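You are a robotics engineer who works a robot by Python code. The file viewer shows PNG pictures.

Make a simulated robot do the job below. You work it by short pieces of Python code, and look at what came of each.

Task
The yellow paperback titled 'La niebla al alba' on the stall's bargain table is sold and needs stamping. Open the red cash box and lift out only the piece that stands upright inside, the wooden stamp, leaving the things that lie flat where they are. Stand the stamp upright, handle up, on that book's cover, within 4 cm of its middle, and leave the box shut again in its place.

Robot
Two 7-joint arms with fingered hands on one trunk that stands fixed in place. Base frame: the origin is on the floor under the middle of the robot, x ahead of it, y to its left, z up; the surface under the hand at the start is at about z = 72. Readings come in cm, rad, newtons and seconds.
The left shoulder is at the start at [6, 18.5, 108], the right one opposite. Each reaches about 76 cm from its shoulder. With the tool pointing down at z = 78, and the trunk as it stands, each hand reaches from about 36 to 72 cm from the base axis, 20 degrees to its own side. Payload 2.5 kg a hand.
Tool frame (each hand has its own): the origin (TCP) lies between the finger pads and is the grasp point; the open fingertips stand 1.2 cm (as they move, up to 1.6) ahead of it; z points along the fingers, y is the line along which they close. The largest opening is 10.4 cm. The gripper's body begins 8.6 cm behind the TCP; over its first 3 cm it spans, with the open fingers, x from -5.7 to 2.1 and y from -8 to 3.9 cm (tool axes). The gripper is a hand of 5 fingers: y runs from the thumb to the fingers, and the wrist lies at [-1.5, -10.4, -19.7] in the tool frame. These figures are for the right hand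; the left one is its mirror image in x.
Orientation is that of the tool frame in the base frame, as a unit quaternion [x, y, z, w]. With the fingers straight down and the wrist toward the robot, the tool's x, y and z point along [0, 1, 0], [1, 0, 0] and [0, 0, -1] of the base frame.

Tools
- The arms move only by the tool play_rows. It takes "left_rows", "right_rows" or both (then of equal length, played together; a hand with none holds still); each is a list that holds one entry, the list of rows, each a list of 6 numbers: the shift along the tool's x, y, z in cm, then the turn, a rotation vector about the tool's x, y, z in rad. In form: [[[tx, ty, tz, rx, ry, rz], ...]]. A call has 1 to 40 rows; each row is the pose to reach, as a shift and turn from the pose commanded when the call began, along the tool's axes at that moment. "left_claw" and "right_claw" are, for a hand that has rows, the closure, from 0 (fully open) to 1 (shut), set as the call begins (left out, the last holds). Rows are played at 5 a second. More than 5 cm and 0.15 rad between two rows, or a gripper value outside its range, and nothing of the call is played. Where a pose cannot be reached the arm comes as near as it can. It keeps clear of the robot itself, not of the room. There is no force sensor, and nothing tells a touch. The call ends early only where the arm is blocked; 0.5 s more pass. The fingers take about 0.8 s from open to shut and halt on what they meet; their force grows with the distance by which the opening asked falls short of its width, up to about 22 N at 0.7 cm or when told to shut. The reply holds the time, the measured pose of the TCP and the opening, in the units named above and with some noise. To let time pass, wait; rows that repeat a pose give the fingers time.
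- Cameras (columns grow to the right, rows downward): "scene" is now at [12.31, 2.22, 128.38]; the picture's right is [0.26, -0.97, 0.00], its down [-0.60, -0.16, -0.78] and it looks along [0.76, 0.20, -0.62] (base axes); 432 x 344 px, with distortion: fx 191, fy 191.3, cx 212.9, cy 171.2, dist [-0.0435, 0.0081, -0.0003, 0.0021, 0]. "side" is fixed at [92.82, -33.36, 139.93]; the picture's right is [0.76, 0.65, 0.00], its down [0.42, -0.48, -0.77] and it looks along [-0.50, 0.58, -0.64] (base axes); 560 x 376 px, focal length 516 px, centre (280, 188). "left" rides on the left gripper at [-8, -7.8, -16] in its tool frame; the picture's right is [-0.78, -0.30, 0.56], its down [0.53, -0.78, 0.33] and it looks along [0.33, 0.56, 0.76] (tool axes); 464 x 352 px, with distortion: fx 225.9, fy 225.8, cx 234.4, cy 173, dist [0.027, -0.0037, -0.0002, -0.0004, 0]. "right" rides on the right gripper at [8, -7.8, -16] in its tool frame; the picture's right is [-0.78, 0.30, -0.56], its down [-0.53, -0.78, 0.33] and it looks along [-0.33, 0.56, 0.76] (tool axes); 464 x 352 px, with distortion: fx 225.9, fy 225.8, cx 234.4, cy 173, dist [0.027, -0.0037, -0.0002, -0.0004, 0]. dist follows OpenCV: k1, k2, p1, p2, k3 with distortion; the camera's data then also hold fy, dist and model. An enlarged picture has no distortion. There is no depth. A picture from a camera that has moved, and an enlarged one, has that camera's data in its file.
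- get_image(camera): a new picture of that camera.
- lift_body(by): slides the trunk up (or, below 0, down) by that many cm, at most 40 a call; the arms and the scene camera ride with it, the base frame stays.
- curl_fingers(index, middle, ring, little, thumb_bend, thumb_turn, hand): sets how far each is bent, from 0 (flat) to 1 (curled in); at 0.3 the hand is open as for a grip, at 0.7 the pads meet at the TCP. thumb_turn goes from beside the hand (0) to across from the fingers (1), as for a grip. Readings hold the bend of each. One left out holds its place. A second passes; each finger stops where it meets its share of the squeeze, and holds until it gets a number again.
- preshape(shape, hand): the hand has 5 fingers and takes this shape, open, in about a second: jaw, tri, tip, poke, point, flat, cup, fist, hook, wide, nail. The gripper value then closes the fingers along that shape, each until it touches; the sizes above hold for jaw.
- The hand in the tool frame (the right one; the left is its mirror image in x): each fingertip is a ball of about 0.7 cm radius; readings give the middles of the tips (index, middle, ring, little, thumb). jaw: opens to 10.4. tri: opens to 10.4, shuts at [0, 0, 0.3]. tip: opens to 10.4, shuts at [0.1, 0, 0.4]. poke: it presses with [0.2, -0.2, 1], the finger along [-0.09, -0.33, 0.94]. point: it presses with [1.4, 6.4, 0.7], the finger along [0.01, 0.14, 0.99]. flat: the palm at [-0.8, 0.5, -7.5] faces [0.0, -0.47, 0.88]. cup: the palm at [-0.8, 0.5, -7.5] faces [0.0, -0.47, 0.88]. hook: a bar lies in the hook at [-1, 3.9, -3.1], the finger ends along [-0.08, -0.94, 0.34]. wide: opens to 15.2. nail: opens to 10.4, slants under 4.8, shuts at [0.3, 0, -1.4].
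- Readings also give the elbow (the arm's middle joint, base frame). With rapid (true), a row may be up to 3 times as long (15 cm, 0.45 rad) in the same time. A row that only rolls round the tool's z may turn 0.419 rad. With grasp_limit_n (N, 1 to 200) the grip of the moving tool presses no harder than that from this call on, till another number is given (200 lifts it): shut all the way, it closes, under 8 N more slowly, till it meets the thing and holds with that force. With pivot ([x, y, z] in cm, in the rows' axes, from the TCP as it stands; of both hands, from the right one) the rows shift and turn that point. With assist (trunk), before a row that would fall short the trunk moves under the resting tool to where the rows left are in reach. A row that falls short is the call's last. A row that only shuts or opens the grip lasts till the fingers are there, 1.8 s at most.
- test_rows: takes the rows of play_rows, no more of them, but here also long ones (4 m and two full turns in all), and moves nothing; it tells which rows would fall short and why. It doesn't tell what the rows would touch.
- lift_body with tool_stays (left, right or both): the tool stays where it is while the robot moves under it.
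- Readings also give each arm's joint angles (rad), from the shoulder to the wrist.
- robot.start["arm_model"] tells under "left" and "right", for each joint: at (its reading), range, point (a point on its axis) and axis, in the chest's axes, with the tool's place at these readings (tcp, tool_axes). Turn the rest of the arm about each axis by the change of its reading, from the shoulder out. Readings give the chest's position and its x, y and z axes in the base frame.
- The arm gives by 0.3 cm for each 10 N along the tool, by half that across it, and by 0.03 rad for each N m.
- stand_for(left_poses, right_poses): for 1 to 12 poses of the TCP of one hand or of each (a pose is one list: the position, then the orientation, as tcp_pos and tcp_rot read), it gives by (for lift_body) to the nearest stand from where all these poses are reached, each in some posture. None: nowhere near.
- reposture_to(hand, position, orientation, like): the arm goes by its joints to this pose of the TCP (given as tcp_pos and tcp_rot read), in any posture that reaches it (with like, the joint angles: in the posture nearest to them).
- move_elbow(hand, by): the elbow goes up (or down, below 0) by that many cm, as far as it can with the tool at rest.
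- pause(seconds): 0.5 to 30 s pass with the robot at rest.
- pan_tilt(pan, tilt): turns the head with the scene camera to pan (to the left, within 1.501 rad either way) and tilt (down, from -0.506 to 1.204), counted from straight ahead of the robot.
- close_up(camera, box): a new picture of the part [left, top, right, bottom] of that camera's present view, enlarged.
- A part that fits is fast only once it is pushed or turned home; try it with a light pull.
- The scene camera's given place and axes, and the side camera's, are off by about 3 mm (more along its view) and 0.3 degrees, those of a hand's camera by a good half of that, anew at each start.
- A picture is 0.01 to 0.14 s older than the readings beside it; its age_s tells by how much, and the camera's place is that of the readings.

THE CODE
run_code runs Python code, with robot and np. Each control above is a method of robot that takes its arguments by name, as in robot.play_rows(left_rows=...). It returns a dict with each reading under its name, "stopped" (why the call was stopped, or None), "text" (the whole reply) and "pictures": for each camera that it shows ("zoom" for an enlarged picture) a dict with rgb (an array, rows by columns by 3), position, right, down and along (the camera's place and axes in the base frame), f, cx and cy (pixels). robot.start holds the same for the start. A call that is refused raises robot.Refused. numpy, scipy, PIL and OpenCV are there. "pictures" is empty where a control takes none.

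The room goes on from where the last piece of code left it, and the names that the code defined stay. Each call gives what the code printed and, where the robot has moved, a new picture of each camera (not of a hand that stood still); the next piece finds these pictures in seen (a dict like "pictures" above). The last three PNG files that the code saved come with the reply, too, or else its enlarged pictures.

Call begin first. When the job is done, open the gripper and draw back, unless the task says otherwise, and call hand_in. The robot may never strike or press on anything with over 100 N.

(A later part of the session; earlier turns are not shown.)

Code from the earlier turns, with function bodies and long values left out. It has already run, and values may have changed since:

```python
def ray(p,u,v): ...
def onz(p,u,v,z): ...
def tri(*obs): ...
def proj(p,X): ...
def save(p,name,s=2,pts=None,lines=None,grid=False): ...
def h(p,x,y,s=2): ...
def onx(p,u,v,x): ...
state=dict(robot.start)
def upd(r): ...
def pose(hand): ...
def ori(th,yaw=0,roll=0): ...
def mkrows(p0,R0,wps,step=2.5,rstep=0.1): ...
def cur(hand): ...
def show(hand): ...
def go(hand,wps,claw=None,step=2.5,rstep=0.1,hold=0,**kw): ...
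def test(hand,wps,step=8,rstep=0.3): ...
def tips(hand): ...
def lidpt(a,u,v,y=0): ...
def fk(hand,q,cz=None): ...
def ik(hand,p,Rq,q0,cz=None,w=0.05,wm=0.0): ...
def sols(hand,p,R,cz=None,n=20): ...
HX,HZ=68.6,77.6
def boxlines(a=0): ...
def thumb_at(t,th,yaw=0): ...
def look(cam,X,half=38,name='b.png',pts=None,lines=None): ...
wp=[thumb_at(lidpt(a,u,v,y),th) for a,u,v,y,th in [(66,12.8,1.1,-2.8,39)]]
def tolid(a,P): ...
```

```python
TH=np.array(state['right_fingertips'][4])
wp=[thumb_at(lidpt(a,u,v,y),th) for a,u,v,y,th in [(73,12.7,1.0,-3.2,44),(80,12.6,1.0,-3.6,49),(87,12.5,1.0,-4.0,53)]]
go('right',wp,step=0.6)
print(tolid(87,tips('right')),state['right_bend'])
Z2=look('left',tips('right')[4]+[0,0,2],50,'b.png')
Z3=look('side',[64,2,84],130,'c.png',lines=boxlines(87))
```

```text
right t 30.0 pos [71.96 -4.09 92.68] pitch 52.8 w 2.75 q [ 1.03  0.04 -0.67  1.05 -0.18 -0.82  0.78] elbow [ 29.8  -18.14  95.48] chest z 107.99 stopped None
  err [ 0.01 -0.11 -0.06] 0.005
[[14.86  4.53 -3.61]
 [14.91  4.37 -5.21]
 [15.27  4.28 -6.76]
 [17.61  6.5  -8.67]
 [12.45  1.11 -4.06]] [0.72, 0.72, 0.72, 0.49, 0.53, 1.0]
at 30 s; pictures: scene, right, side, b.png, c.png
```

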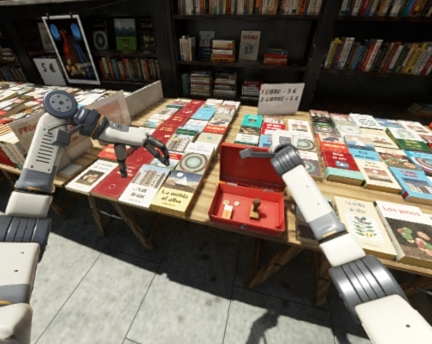

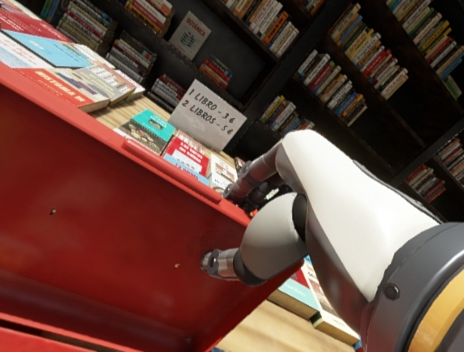

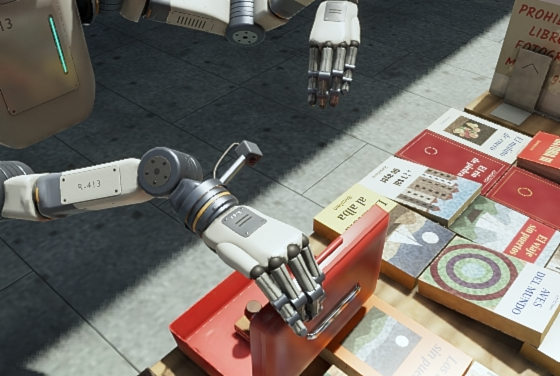

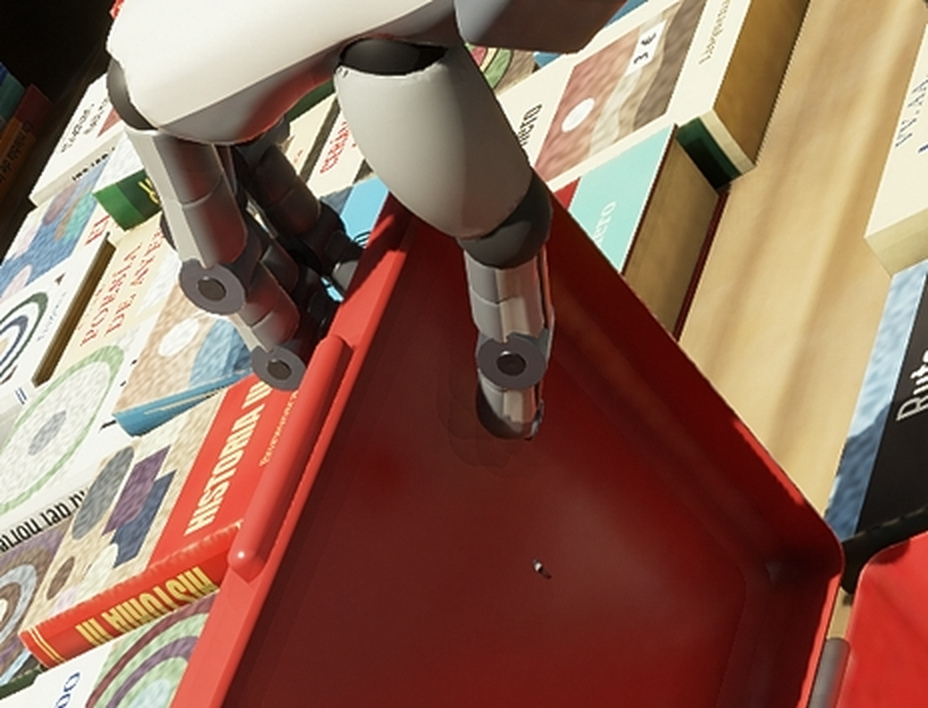

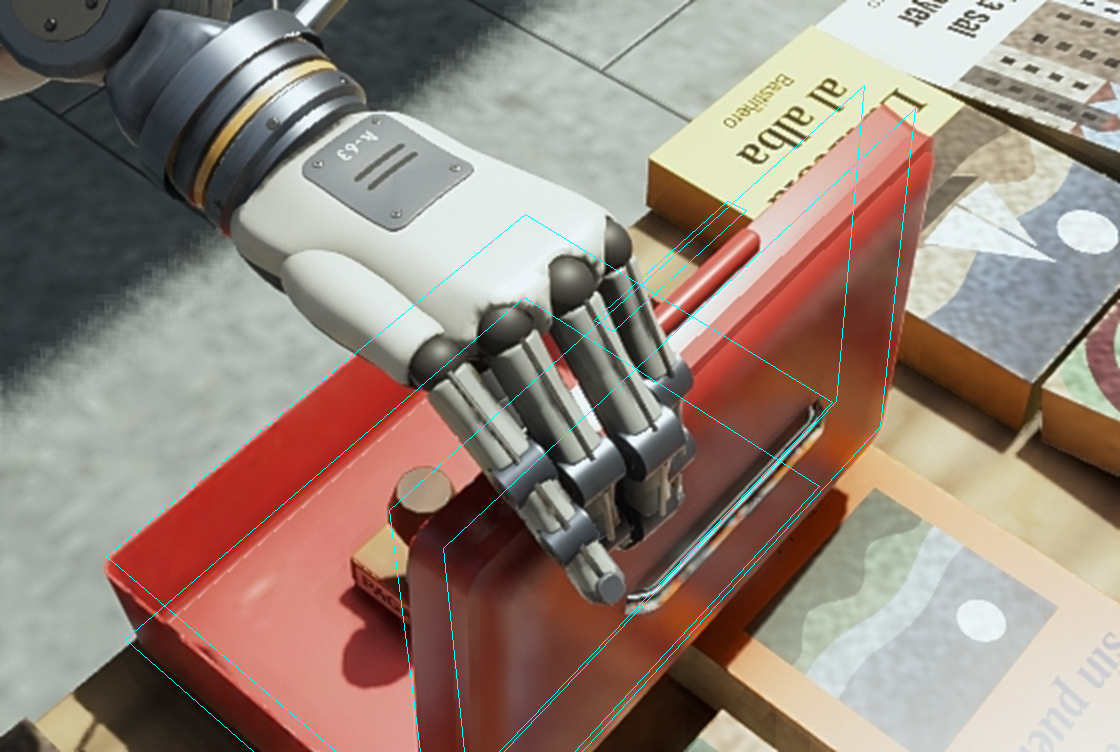

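```python
wp=[thumb_at(lidpt(a,u,v,y),th) for a,u,v,y,th in [(91,12.4,1.0,-4.2,55),(96,12.3,1.0,-4.4,57)]]
go('right',wp,step=0.5)
print(tolid(96,tips('right')),state['right_bend'])
Z2=look('left',tips('right')[4]+[0,0,2],50,'b.png')
Z3=look('side',[66,2,84],130,'c.png',lines=boxlines(100))
```

```text
right t 31.7 pos [74.06 -4.42 92.13] pitch 56.9 w 2.68 q [ 1.15 -0.02 -0.65  0.79 -0.08 -0.74  0.71] elbow [ 31.34 -17.23  98.45] chest z 107.99 stopped None
  err [-0.   -0.04  0.01] 0.006
[[15.02  4.1  -3.98]
 [15.18  4.04 -5.45]
 [15.48  3.8  -7.15]
 [17.32  4.93 -8.78]
 [12.33  1.1  -4.41]] [0.72, 0.73, 0.73, 0.6, 0.55, 1.0]
at 32 s; pictures: scene, right, side, b.png, c.png
```

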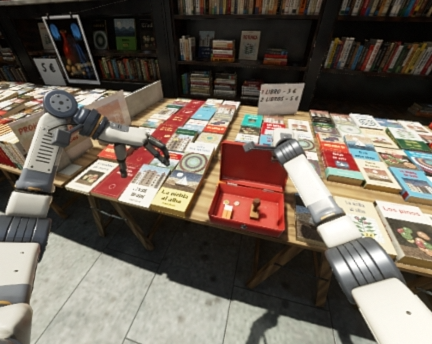

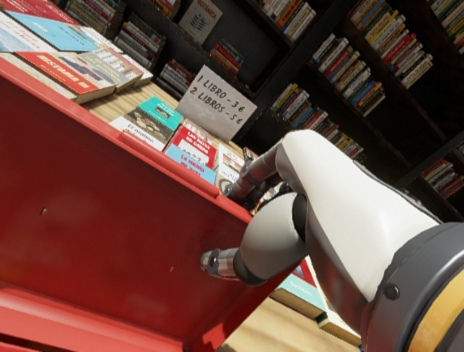

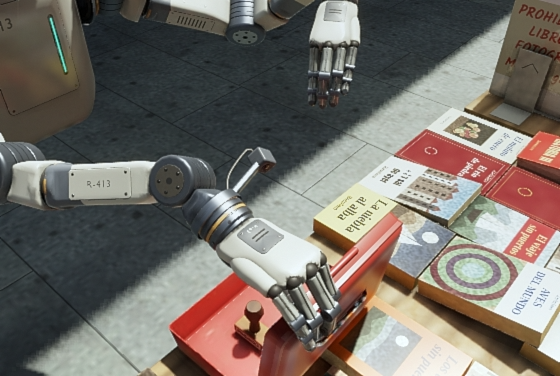

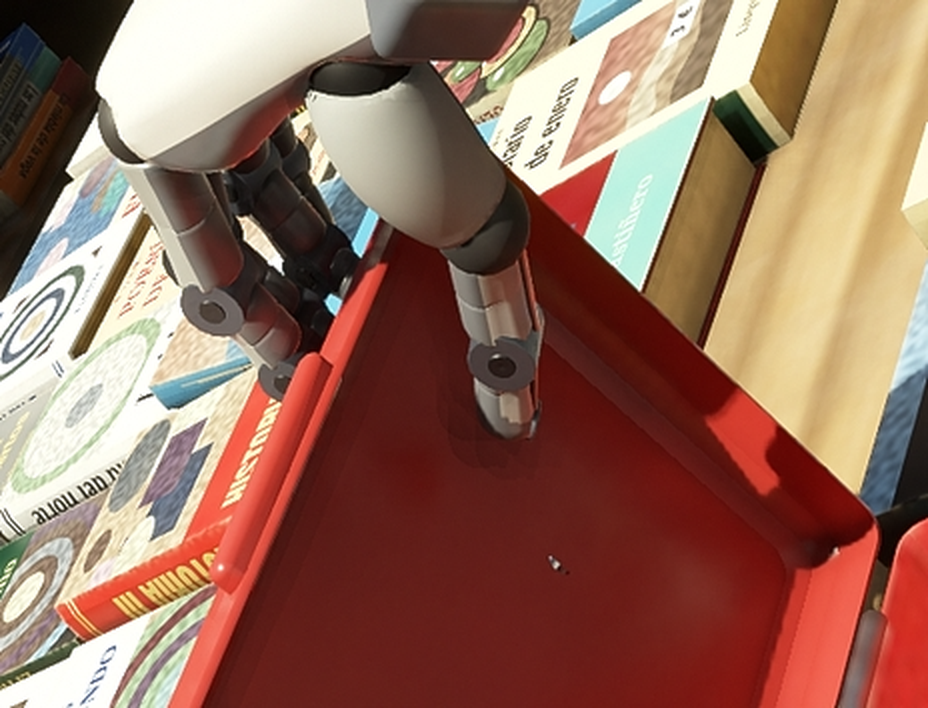

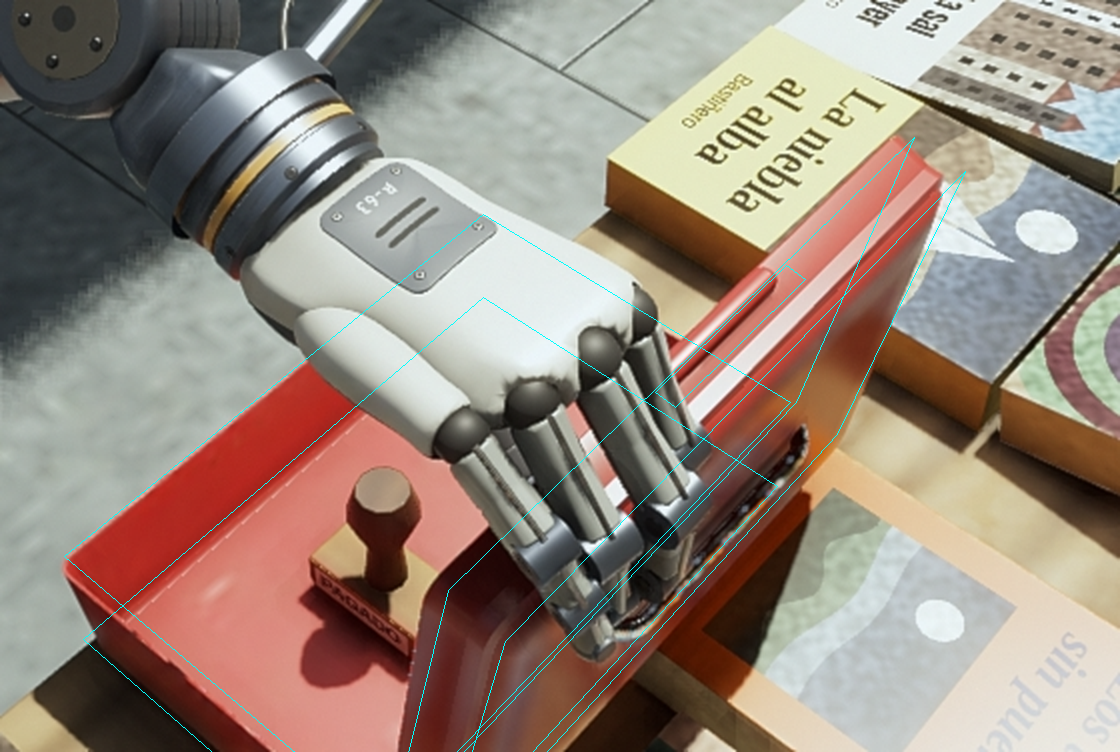

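```python
wp=[thumb_at(lidpt(a,u,v,y),th) for a,u,v,y,th in [(102,12.0,1.0,-4.6,57)]]
go('right',wp,step=0.35)
print(tolid(102,tips('right')),state['right_bend'])
Z2=look('left',tips('right')[4]+[0,0,2],50,'b.png')
Z3=look('side',[66,2,84],130,'c.png',lines=boxlines(105))
```

```text
right t 33.0 pos [75.32 -4.58 91.6 ] pitch 56.8 w 2.72 q [ 1.21 -0.04 -0.71  0.63 -0.06 -0.65  0.76] elbow [ 31.52 -16.21 100.02] chest z 108.21 stopped None
  err [0.06 0.   0.08] 0.005
[[15.14  4.03 -3.99]
 [15.36  3.83 -5.68]
 [15.57  3.58 -7.26]
 [17.48  4.42 -8.94]
 [12.12  1.15 -4.56]] [0.72, 0.72, 0.72, 0.6, 0.55, 1.0]
at 33 s; pictures: scene, right, side, b.png, c.png
```

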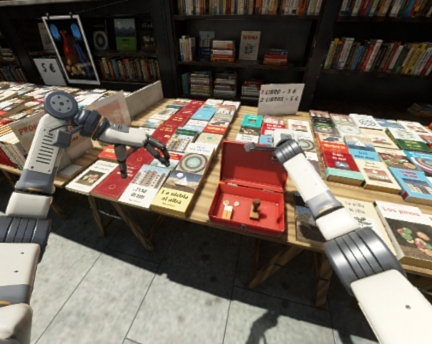

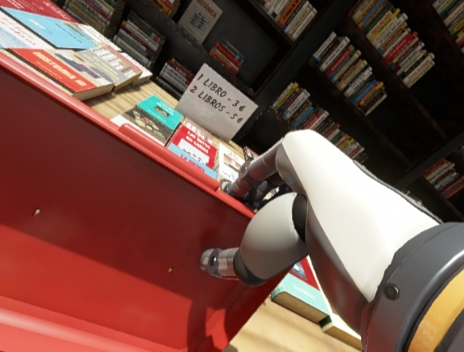

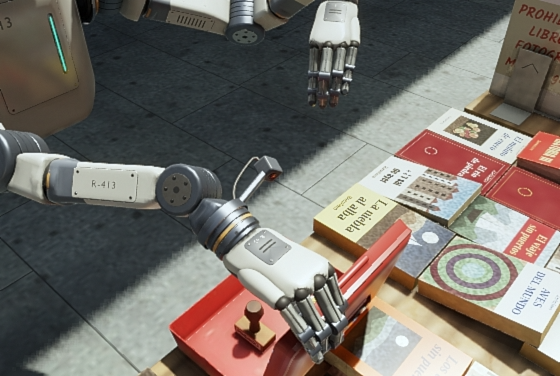

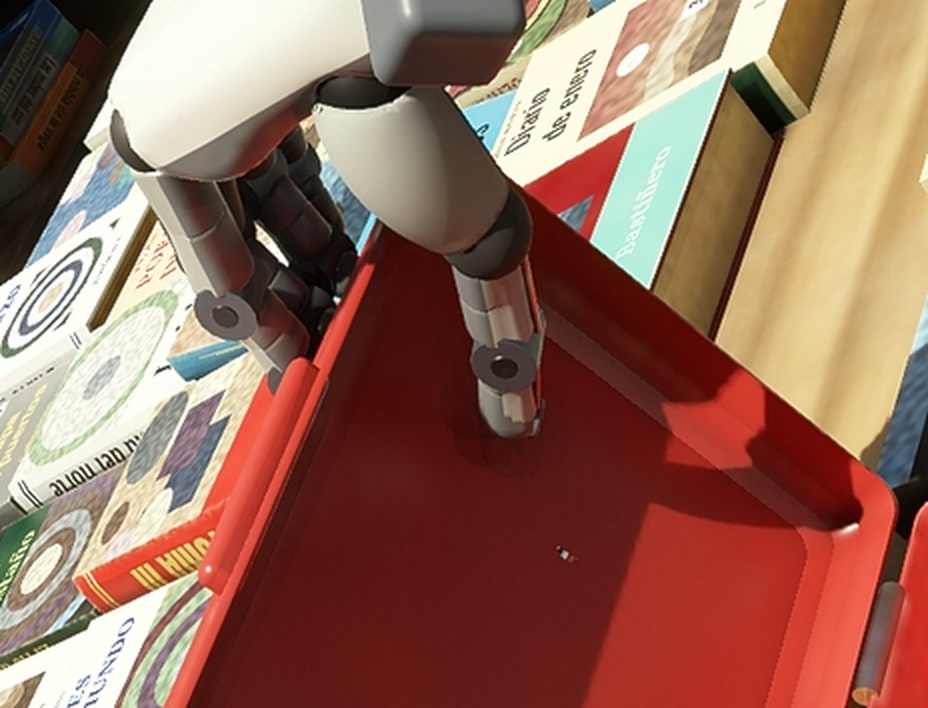

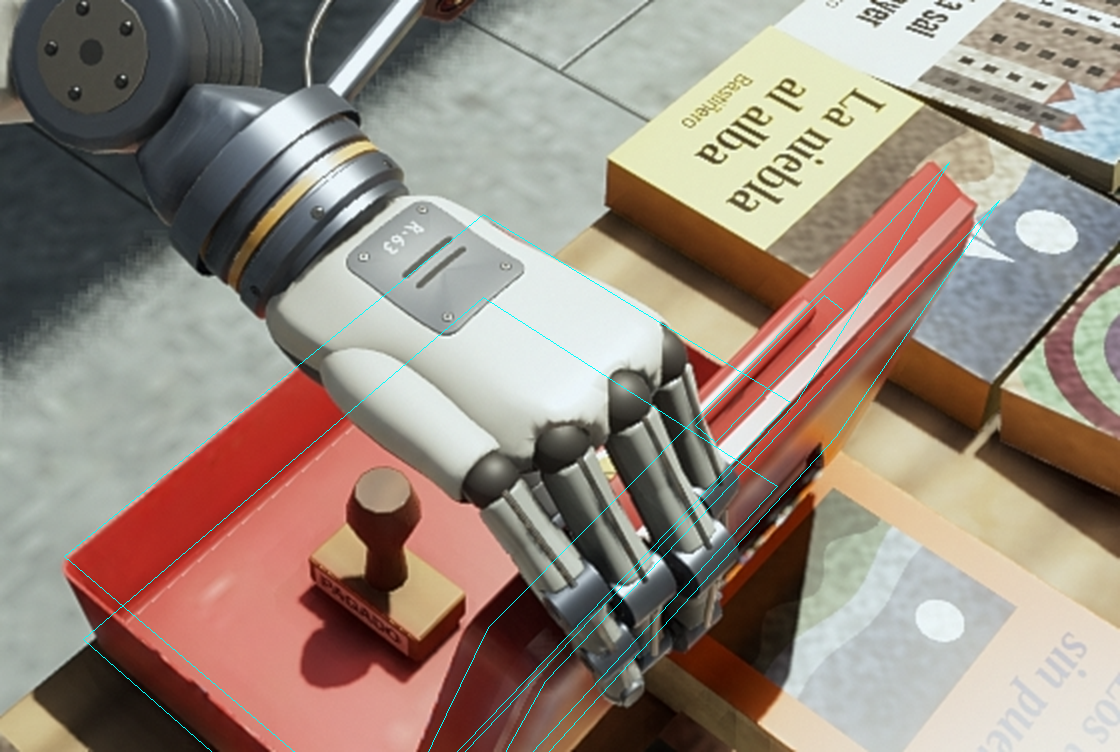

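```python
wp=[thumb_at(lidpt(107,11.7,0.8,-4.6),57,5)]
r=test('right',wp)
go('right',wp,step=0.3)
print(tolid(107,tips('right')),state['right_bend'])
Z2=look('left',tips('right')[4]+[0,0,2],50,'b.png')
Z3=look('side',[66,2,84],130,'c.png',lines=boxlines(110))
```

```text
1 every row is in reach
right fingertips at the last pose, as now bent (base frame): [[76.3, -3.7, 90.9], [76.3, -5.4, 91.1], [76.2, -7.0, 91.4], [77.6, -8.5, 93.2], [72.9, -4.6, 88.6]]
right t 34.2 pos [75.89 -4.31 90.87] pitch 56.8 w 2.66 q [ 1.26 -0.03 -0.79  0.53  0.12 -0.53  0.66] elbow [ 32.14 -16.35 101.22] chest z 108.1 stopped None
  err [-0.06 -0.01 -0.07] 0.006
[[14.87  3.28 -3.68]
 [14.97  3.22 -5.44]
 [15.31  3.27 -7.02]
 [17.37  3.98 -8.56]
 [11.65  0.85 -4.54]] [0.72, 0.72, 0.72, 0.6, 0.55, 1.0]
at 34 s; pictures: scene, right, side, b.png, c.png
```

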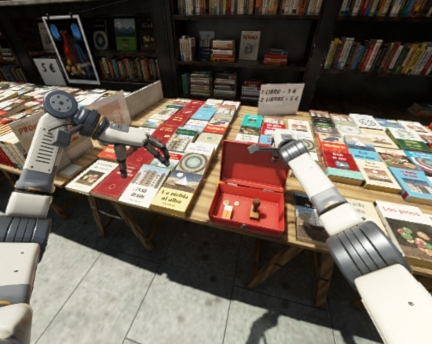

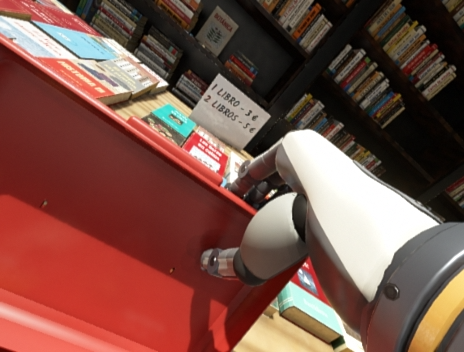

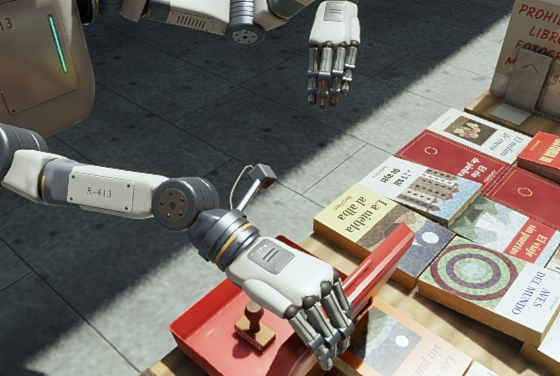

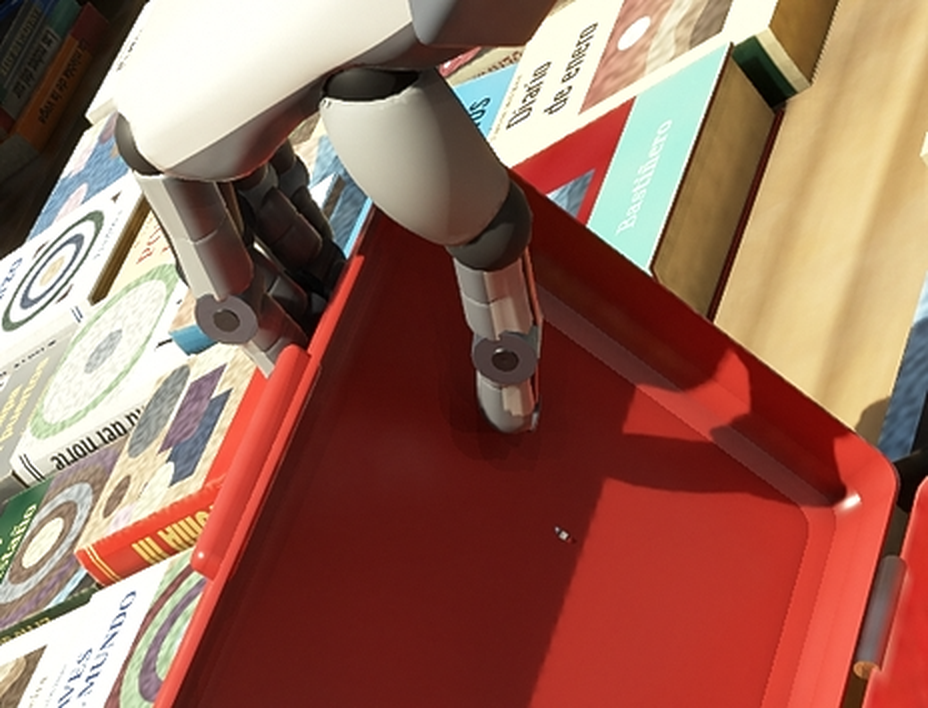

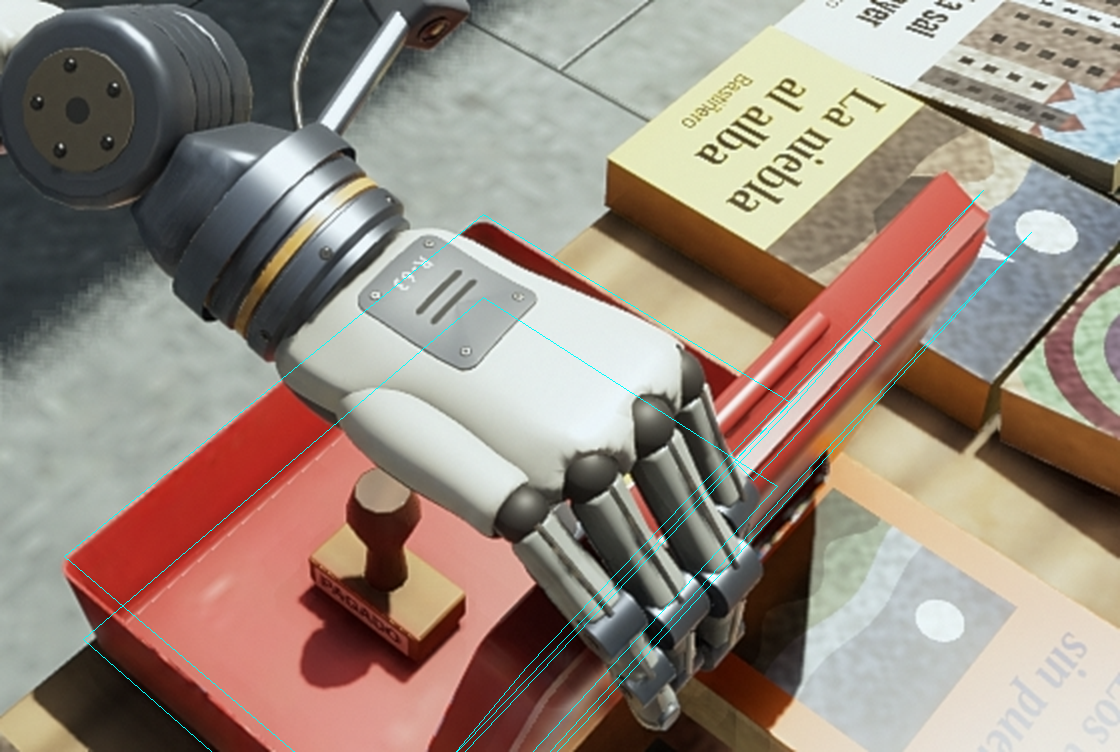

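```python
def lidangle(Z,x,y):
    # top-left outer corner (u16.7,v0,y14) in a side zoom saved at 2x
    A=np.arange(0,140,0.25);P=proj(Z,np.array([lidpt(a,16.75,0,14.0) for a in A]));d=np.linalg.norm((P+.5)*2-[x,y],axis=1);return A[d.argmin()],d.min()
print(lidangle(Z3,946,173))
r=upd(robot.curl_fingers(index=0.63,middle=0.63,ring=0.63,little=0.5,hand='right'));upd(robot.pause(seconds=1.5))
print(tolid(107,tips('right')),state['right_bend'])
Z2=look('left',tips('right')[4]+[0,0,2],50,'b.png')
Z3=look('side',[66,2,84],130,'c.png')
```

```text
(np.float64(105.5), np.float64(3.4192896209017922))
[[15.63  4.32 -3.58]
 [15.75  4.58 -5.22]
 [16.04  4.33 -6.9 ]
 [18.33  4.73 -8.4 ]
 [11.62  0.84 -4.51]] [0.64, 0.64, 0.63, 0.5, 0.5, 1.0]
at 37 s; pictures: scene, right, side, b.png, c.png
```

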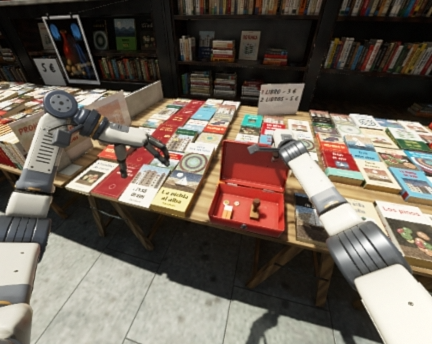

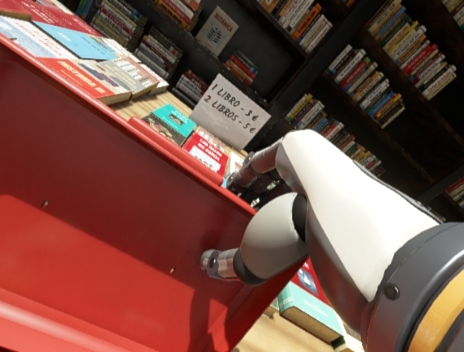

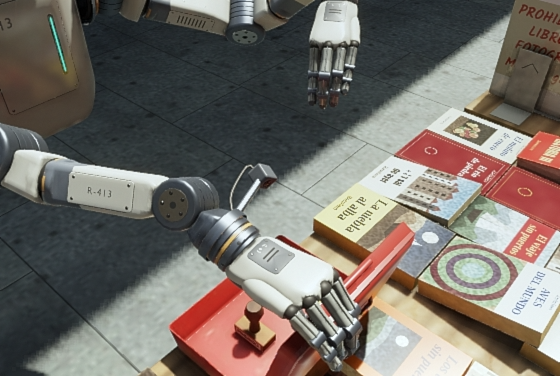

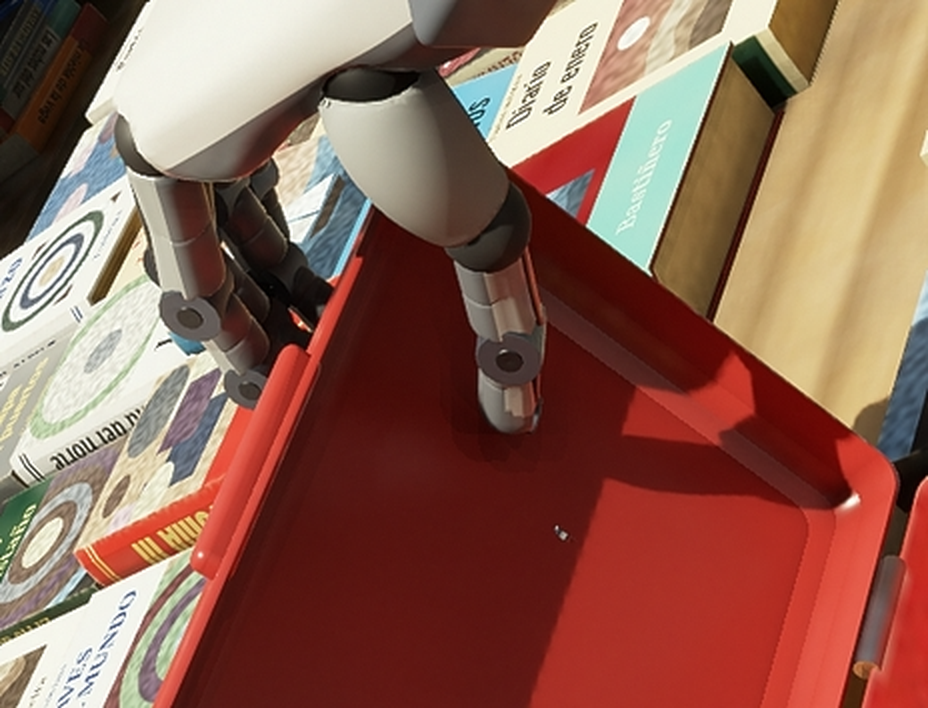

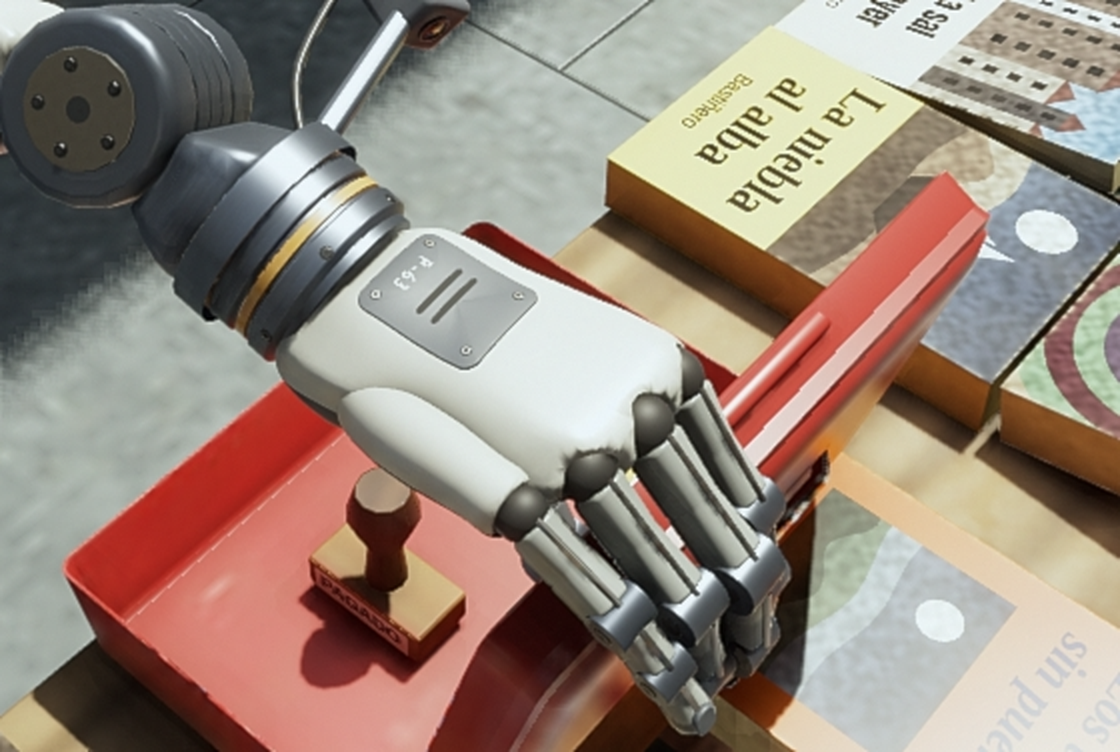

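```python
p,R=cur('right');LIDPOSE=(p.copy(),R)
go('right',[(p,R)],claw=0.3,hold=3);print(tolid(105,tips('right')))
go('right',[(p+R.apply([0,0,-8]),R),((62,-14,101),ori(55,5)),((55,-24,99),ori(55,5))],step=2.0)
Zs=look('scene',[60,2,75],45,'a.png')
Z2=look('left',[60,2,75],65,'b.png')
Z3=look('side',[60,2,75],90,'c.png')
```

```text
right t 38.3 pos [75.87 -4.28 90.84] pitch 56.9 w 7.19 q [ 1.26 -0.03 -0.79  0.53  0.12 -0.53  0.66] elbow [ 32.14 -16.35 101.22] chest z 108.1 stopped None
  err [-0.08  0.02 -0.1 ] 0.005
[[17.62  6.71 -3.41]
 [17.7   6.86 -5.04]
 [17.99  6.74 -6.7 ]
 [19.03  5.96 -8.32]
 [11.19  0.96 -4.55]]
right t 42.3 pos [ 54.97 -23.87  98.93] pitch 55.0 w 7.19 q [ 0.65  1.01 -0.39  2.07  0.58 -1.01  0.67] elbow [ 16.75 -40.94  97.39] chest z 108.15 stopped None
  err [-0.03  0.13 -0.07] 0.001
at 42 s; pictures: scene, right, side, a.png, b.png, c.png
```

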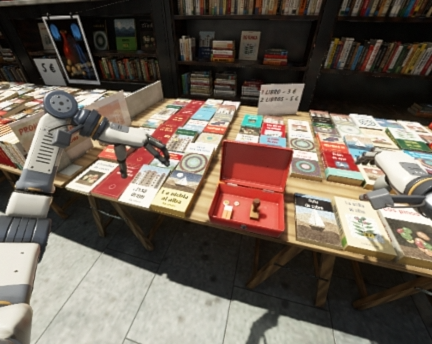

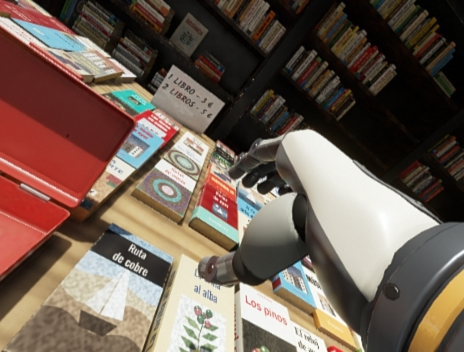

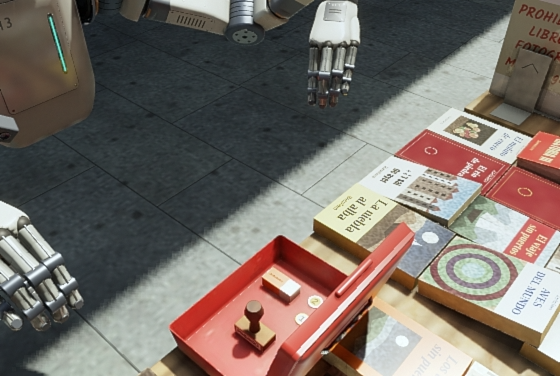

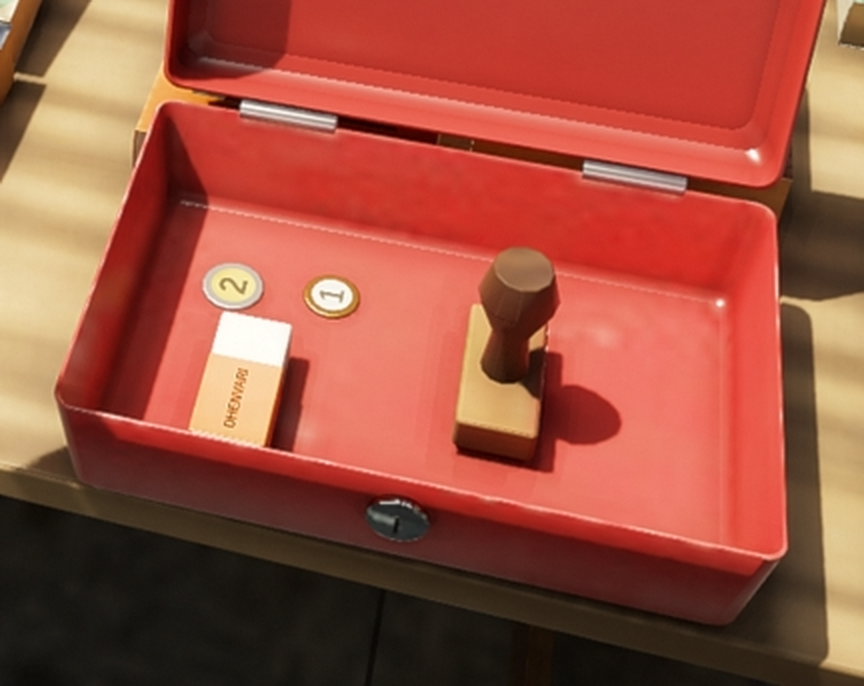

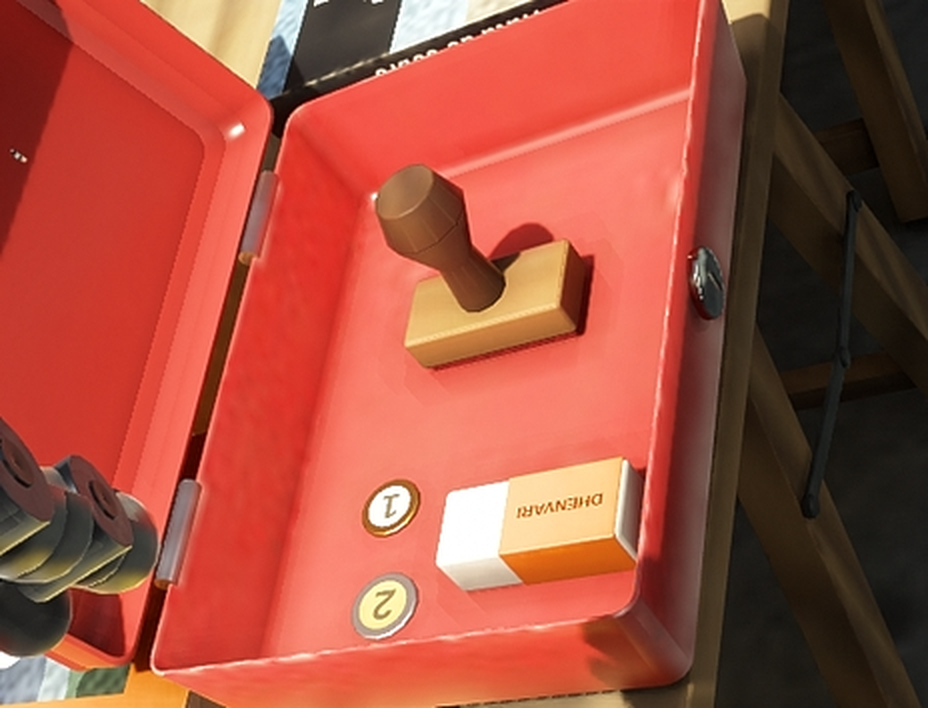

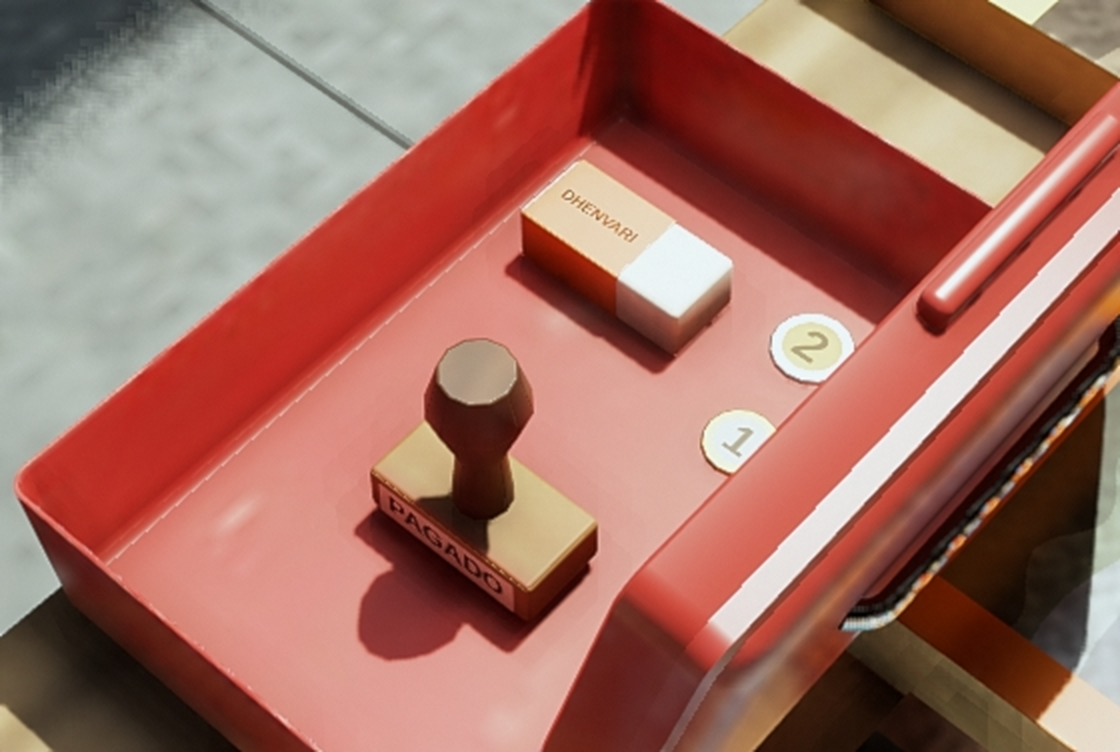

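```python
ZsO,Z2O,Z3O=Zs,Z2,Z3
print('top',tri(h(Zs,523,271),h(Z2,404,192),h(Z3,477,372)))
print('block top FR',tri(h(Zs,533,438),h(Z2,568,241),h(Z3,371,471)))
print('block top BL',tri(h(Zs,471,305),h(Z2,405,346)))
print('block top FL',tri(h(Zs,456,421),h(Z2,558,307),h(Z3,428,420)))
print('block top BR',tri(h(Z2,416,286),h(Z3,527,590)))
print('block top BL2',tri(h(Z2,405,346),h(Z3,597,522)))
print('coin1',tri(h(Zs,331,297),h(Z2,391,508),h(Z3,738,441)))
print('coin2',tri(h(Zs,233,286),h(Z2,385,606),h(Z3,812,348)))
print('eraser BL top',tri(h(Zs,222,312),h(Z2,438,561),h(Z3,732,262)))
print('eraser BR top',tri(h(Zs,291,323),h(Z2,448,492),h(Z3,680,318)))
# widths
T=tri(h(Zs,523,271),h(Z2,404,192),h(Z3,477,372))[0]
d=(T-Z3['position'])@Z3['along'];s=d/Z3['f']/2
print('top dia',82*s,'knob',109*s,'neck',54*s)
def onaxis(p,u,v,xy):
    o,dd=ray(p,u,v);t=((np.array(xy)-o[:2])@dd[:2])/(dd[:2]@dd[:2]);return o+t*dd
for nm,a in [('widest',h(Z3,479,404)),('neck',h(Z3,481,458)),('foot',h(Z3,484,497)),('widest sc',h(Zs,519,298)),('neck sc',h(Zs,512,340))]: print(nm,onaxis(*a,T[:2]))
```

```text
top (array([60.04, -1.  , 79.91]), [0.34, 0.3, 0.22])
block top FR (array([57.13, -2.42, 74.41]), [0.37, 0.31, 0.24])
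block top BL (array([62.63,  0.75, 74.92]), [0.25, 0.25])
block top FL (array([57.16,  0.19, 74.27]), [0.52, 0.33, 0.52])
block top BR (array([63.12, -2.59, 74.59]), [0.18, 0.18])
block top BL2 (array([63.09,  0.17, 74.6 ]), [0.13, 0.13])
coin1 (array([63.45,  5.99, 72.77]), [0.34, 0.28, 0.27])
coin2 (array([62.98,  9.97, 72.76]), [0.34, 0.25, 0.25])
eraser BL top (array([59.99,  9.8 , 74.52]), [0.41, 0.3, 0.26])
eraser BR top (array([60.14,  7.15, 74.49]), [0.35, 0.26, 0.2])
top dia 2.1471951967887466 knob 2.8541984932923583 neck 1.4140065930072234
widest [59.92 -1.12 78.33]
neck [59.9  -1.14 75.95]
foot [59.92 -1.12 74.16]
widest sc [60.05 -0.8  78.18]
neck sc [60.05 -0.86 75.87]
at 42 s; pictures: none, as the robot has not moved
```

```python
upd(robot.preshape(shape='tri',hand='left'));print(state['left_fingertips'])
SX=np.array([60.05,-1.05]);RG=ori(90,-10)
wp=[((54,16,95),ori(88,-25)),((59,1,91),RG),((SX[0],SX[1],86),RG)]
r=test('left',wp+[((SX[0],SX[1],78),RG),((SX[0],SX[1],89),RG),((63,29.6,89),RG),((63,29.6,80.8),RG)])
if 'every row' in r['text']:
    go('left',wp,claw=0.4,step=2.2);print(state['left_fingertips'],tips('left'))
    Z2=look('left',[60,-1,80],90,'b.png',pts=[[60.05,-1.05,79.8],[60.05,-1.05,74.4]])
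    Z3=look('side',[60,0,82],90,'c.png',pts=tips('left'))
```

```text
[[-0.86, 5.84, 0.3], [0.92, 5.86, 0.34], [2.53, -0.67, -5.22], [3.64, -0.87, -5.65], [0.04, -5.87, 0.17]]
16 every row is in reach
left fingertips at the last pose, as now bent (base frame): [[68.7, 27.7, 80.5], [69.1, 29.5, 80.4], [62.8, 32.2, 86.0], [62.9, 33.4, 86.5], [57.3, 30.6, 80.6]]
left t 47.5 pos [60.19 -1.18 85.71] pitch 89.7 w 6.19 q [ 1.12  0.04 -0.81  1.11  0.45 -1.38  0.54] elbow [30.87 18.27 97.71] chest z 108.15 stopped None
  err [ 0.14 -0.13 -0.29] 0.005
[[-0.9, 3.75, 0.37], [0.91, 3.82, 0.43], [2.47, -0.67, -5.51], [3.68, -0.73, -6.24], [0.0, -3.91, 0.31]] [[63.72 -2.72 85.34]
 [64.11 -0.95 85.29]
 [59.96  1.35 91.23]
 [60.11  2.55 91.97]
 [56.34 -0.49 85.4 ]]
at 48 s; pictures: scene, left, side, b.png, c.png
```

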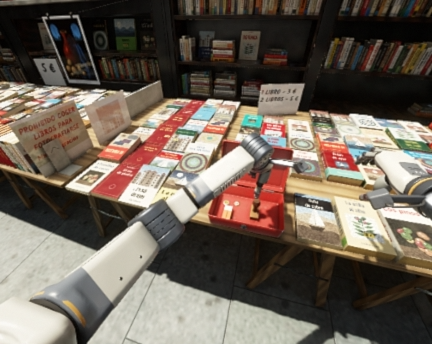

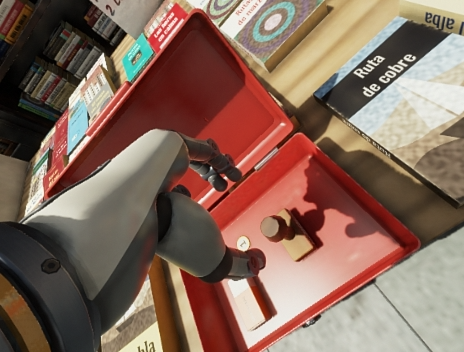

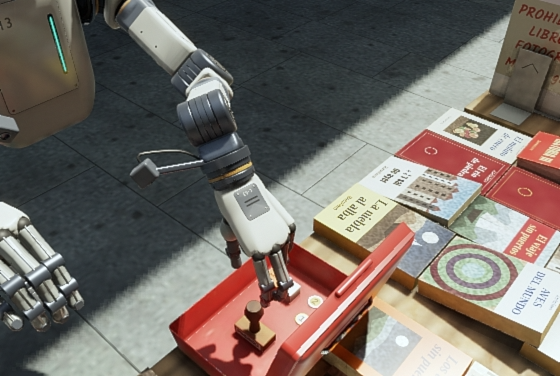

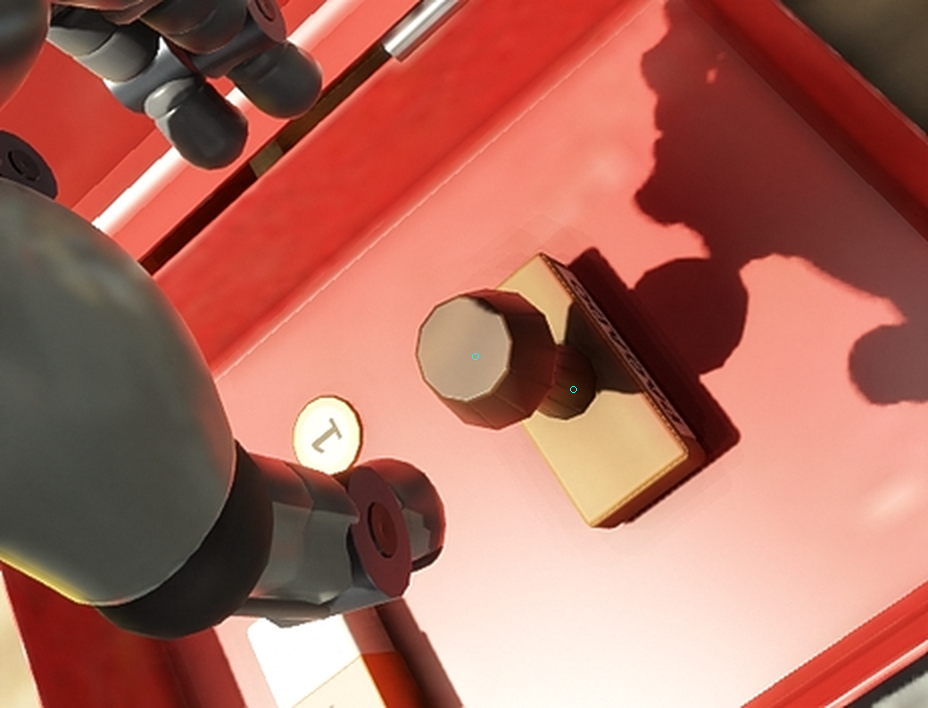

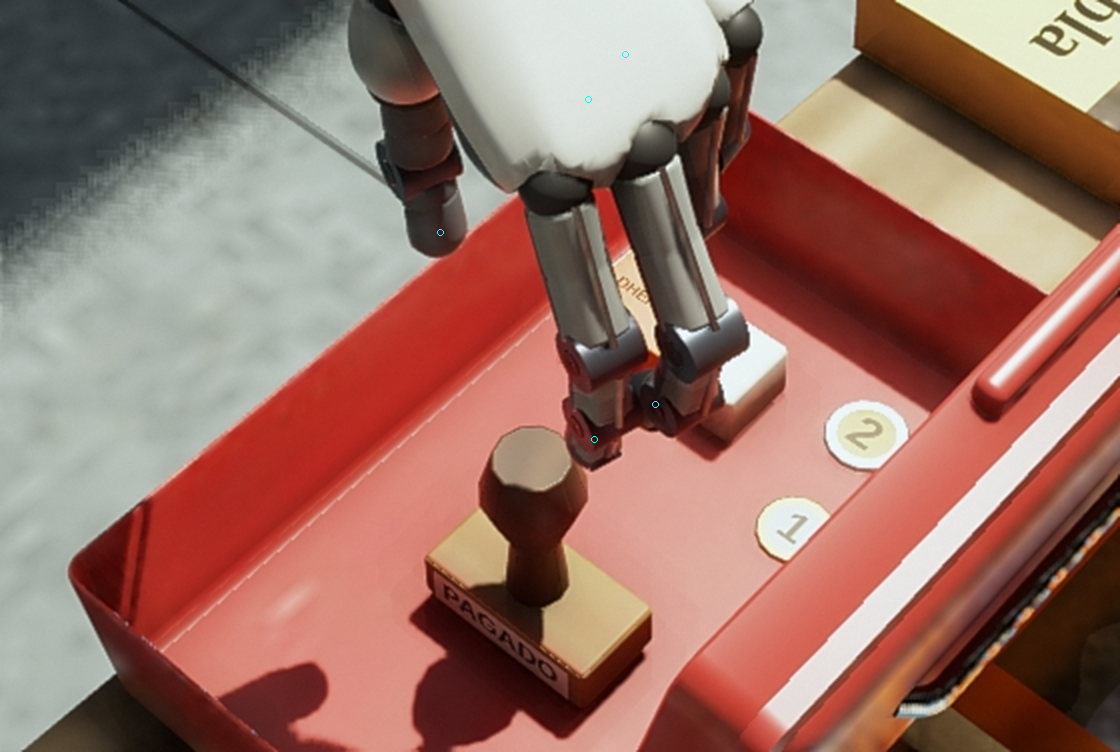

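```python
print(tri(h(Z2,465,347),h(Z3,531,459)),tri(h(Z2,465,347),h(Z3,531,459),h(ZsO,523,271)),onz(*h(Z2,465,347),79.8))
T=tri(h(Z2,465,347),h(Z3,531,459))[0]
SX=0.5*(T[:2]+onz(*h(Z2,465,347),79.8)[:2]);print(SX)
go('left',[((SX[0],SX[1],82),RG),((SX[0],SX[1],78.2),RG)],step=1.0);print(tips('left'))
Z2=look('left',[60,-1,78],70,'b.png',pts=np.r_[tips('left')[[0,1,4]],[pose('left')[0]]])
Z3=look('side',[60,0,78],60,'c.png',pts=tips('left'))
Zs=look('scene',[60,-1,78],25,'a.png',pts=tips('left'))
```

```text
(array([60.14, -1.21, 80.12]), [0.13, 0.13]) (array([60.08, -0.96, 79.73]), [0.25, 0.25, 0.24]) [60.32 -0.98 79.8 ]
[60.23 -1.1 ]
left t 49.7 pos [60.33 -1.18 78.14] pitch 89.8 w 6.19 q [ 1.    0.02 -0.85  1.01  0.38 -1.19  0.55] elbow [29.42 17.61 94.64] chest z 108.15 stopped None
  err [ 0.1  -0.08 -0.06] 0.006
[[63.86 -2.73 77.78]
 [64.25 -0.96 77.72]
 [60.09  1.36 83.66]
 [60.25  2.56 84.39]
 [56.48 -0.48 77.82]]
at 50 s; pictures: scene, left, side, b.png, c.png, a.png
```

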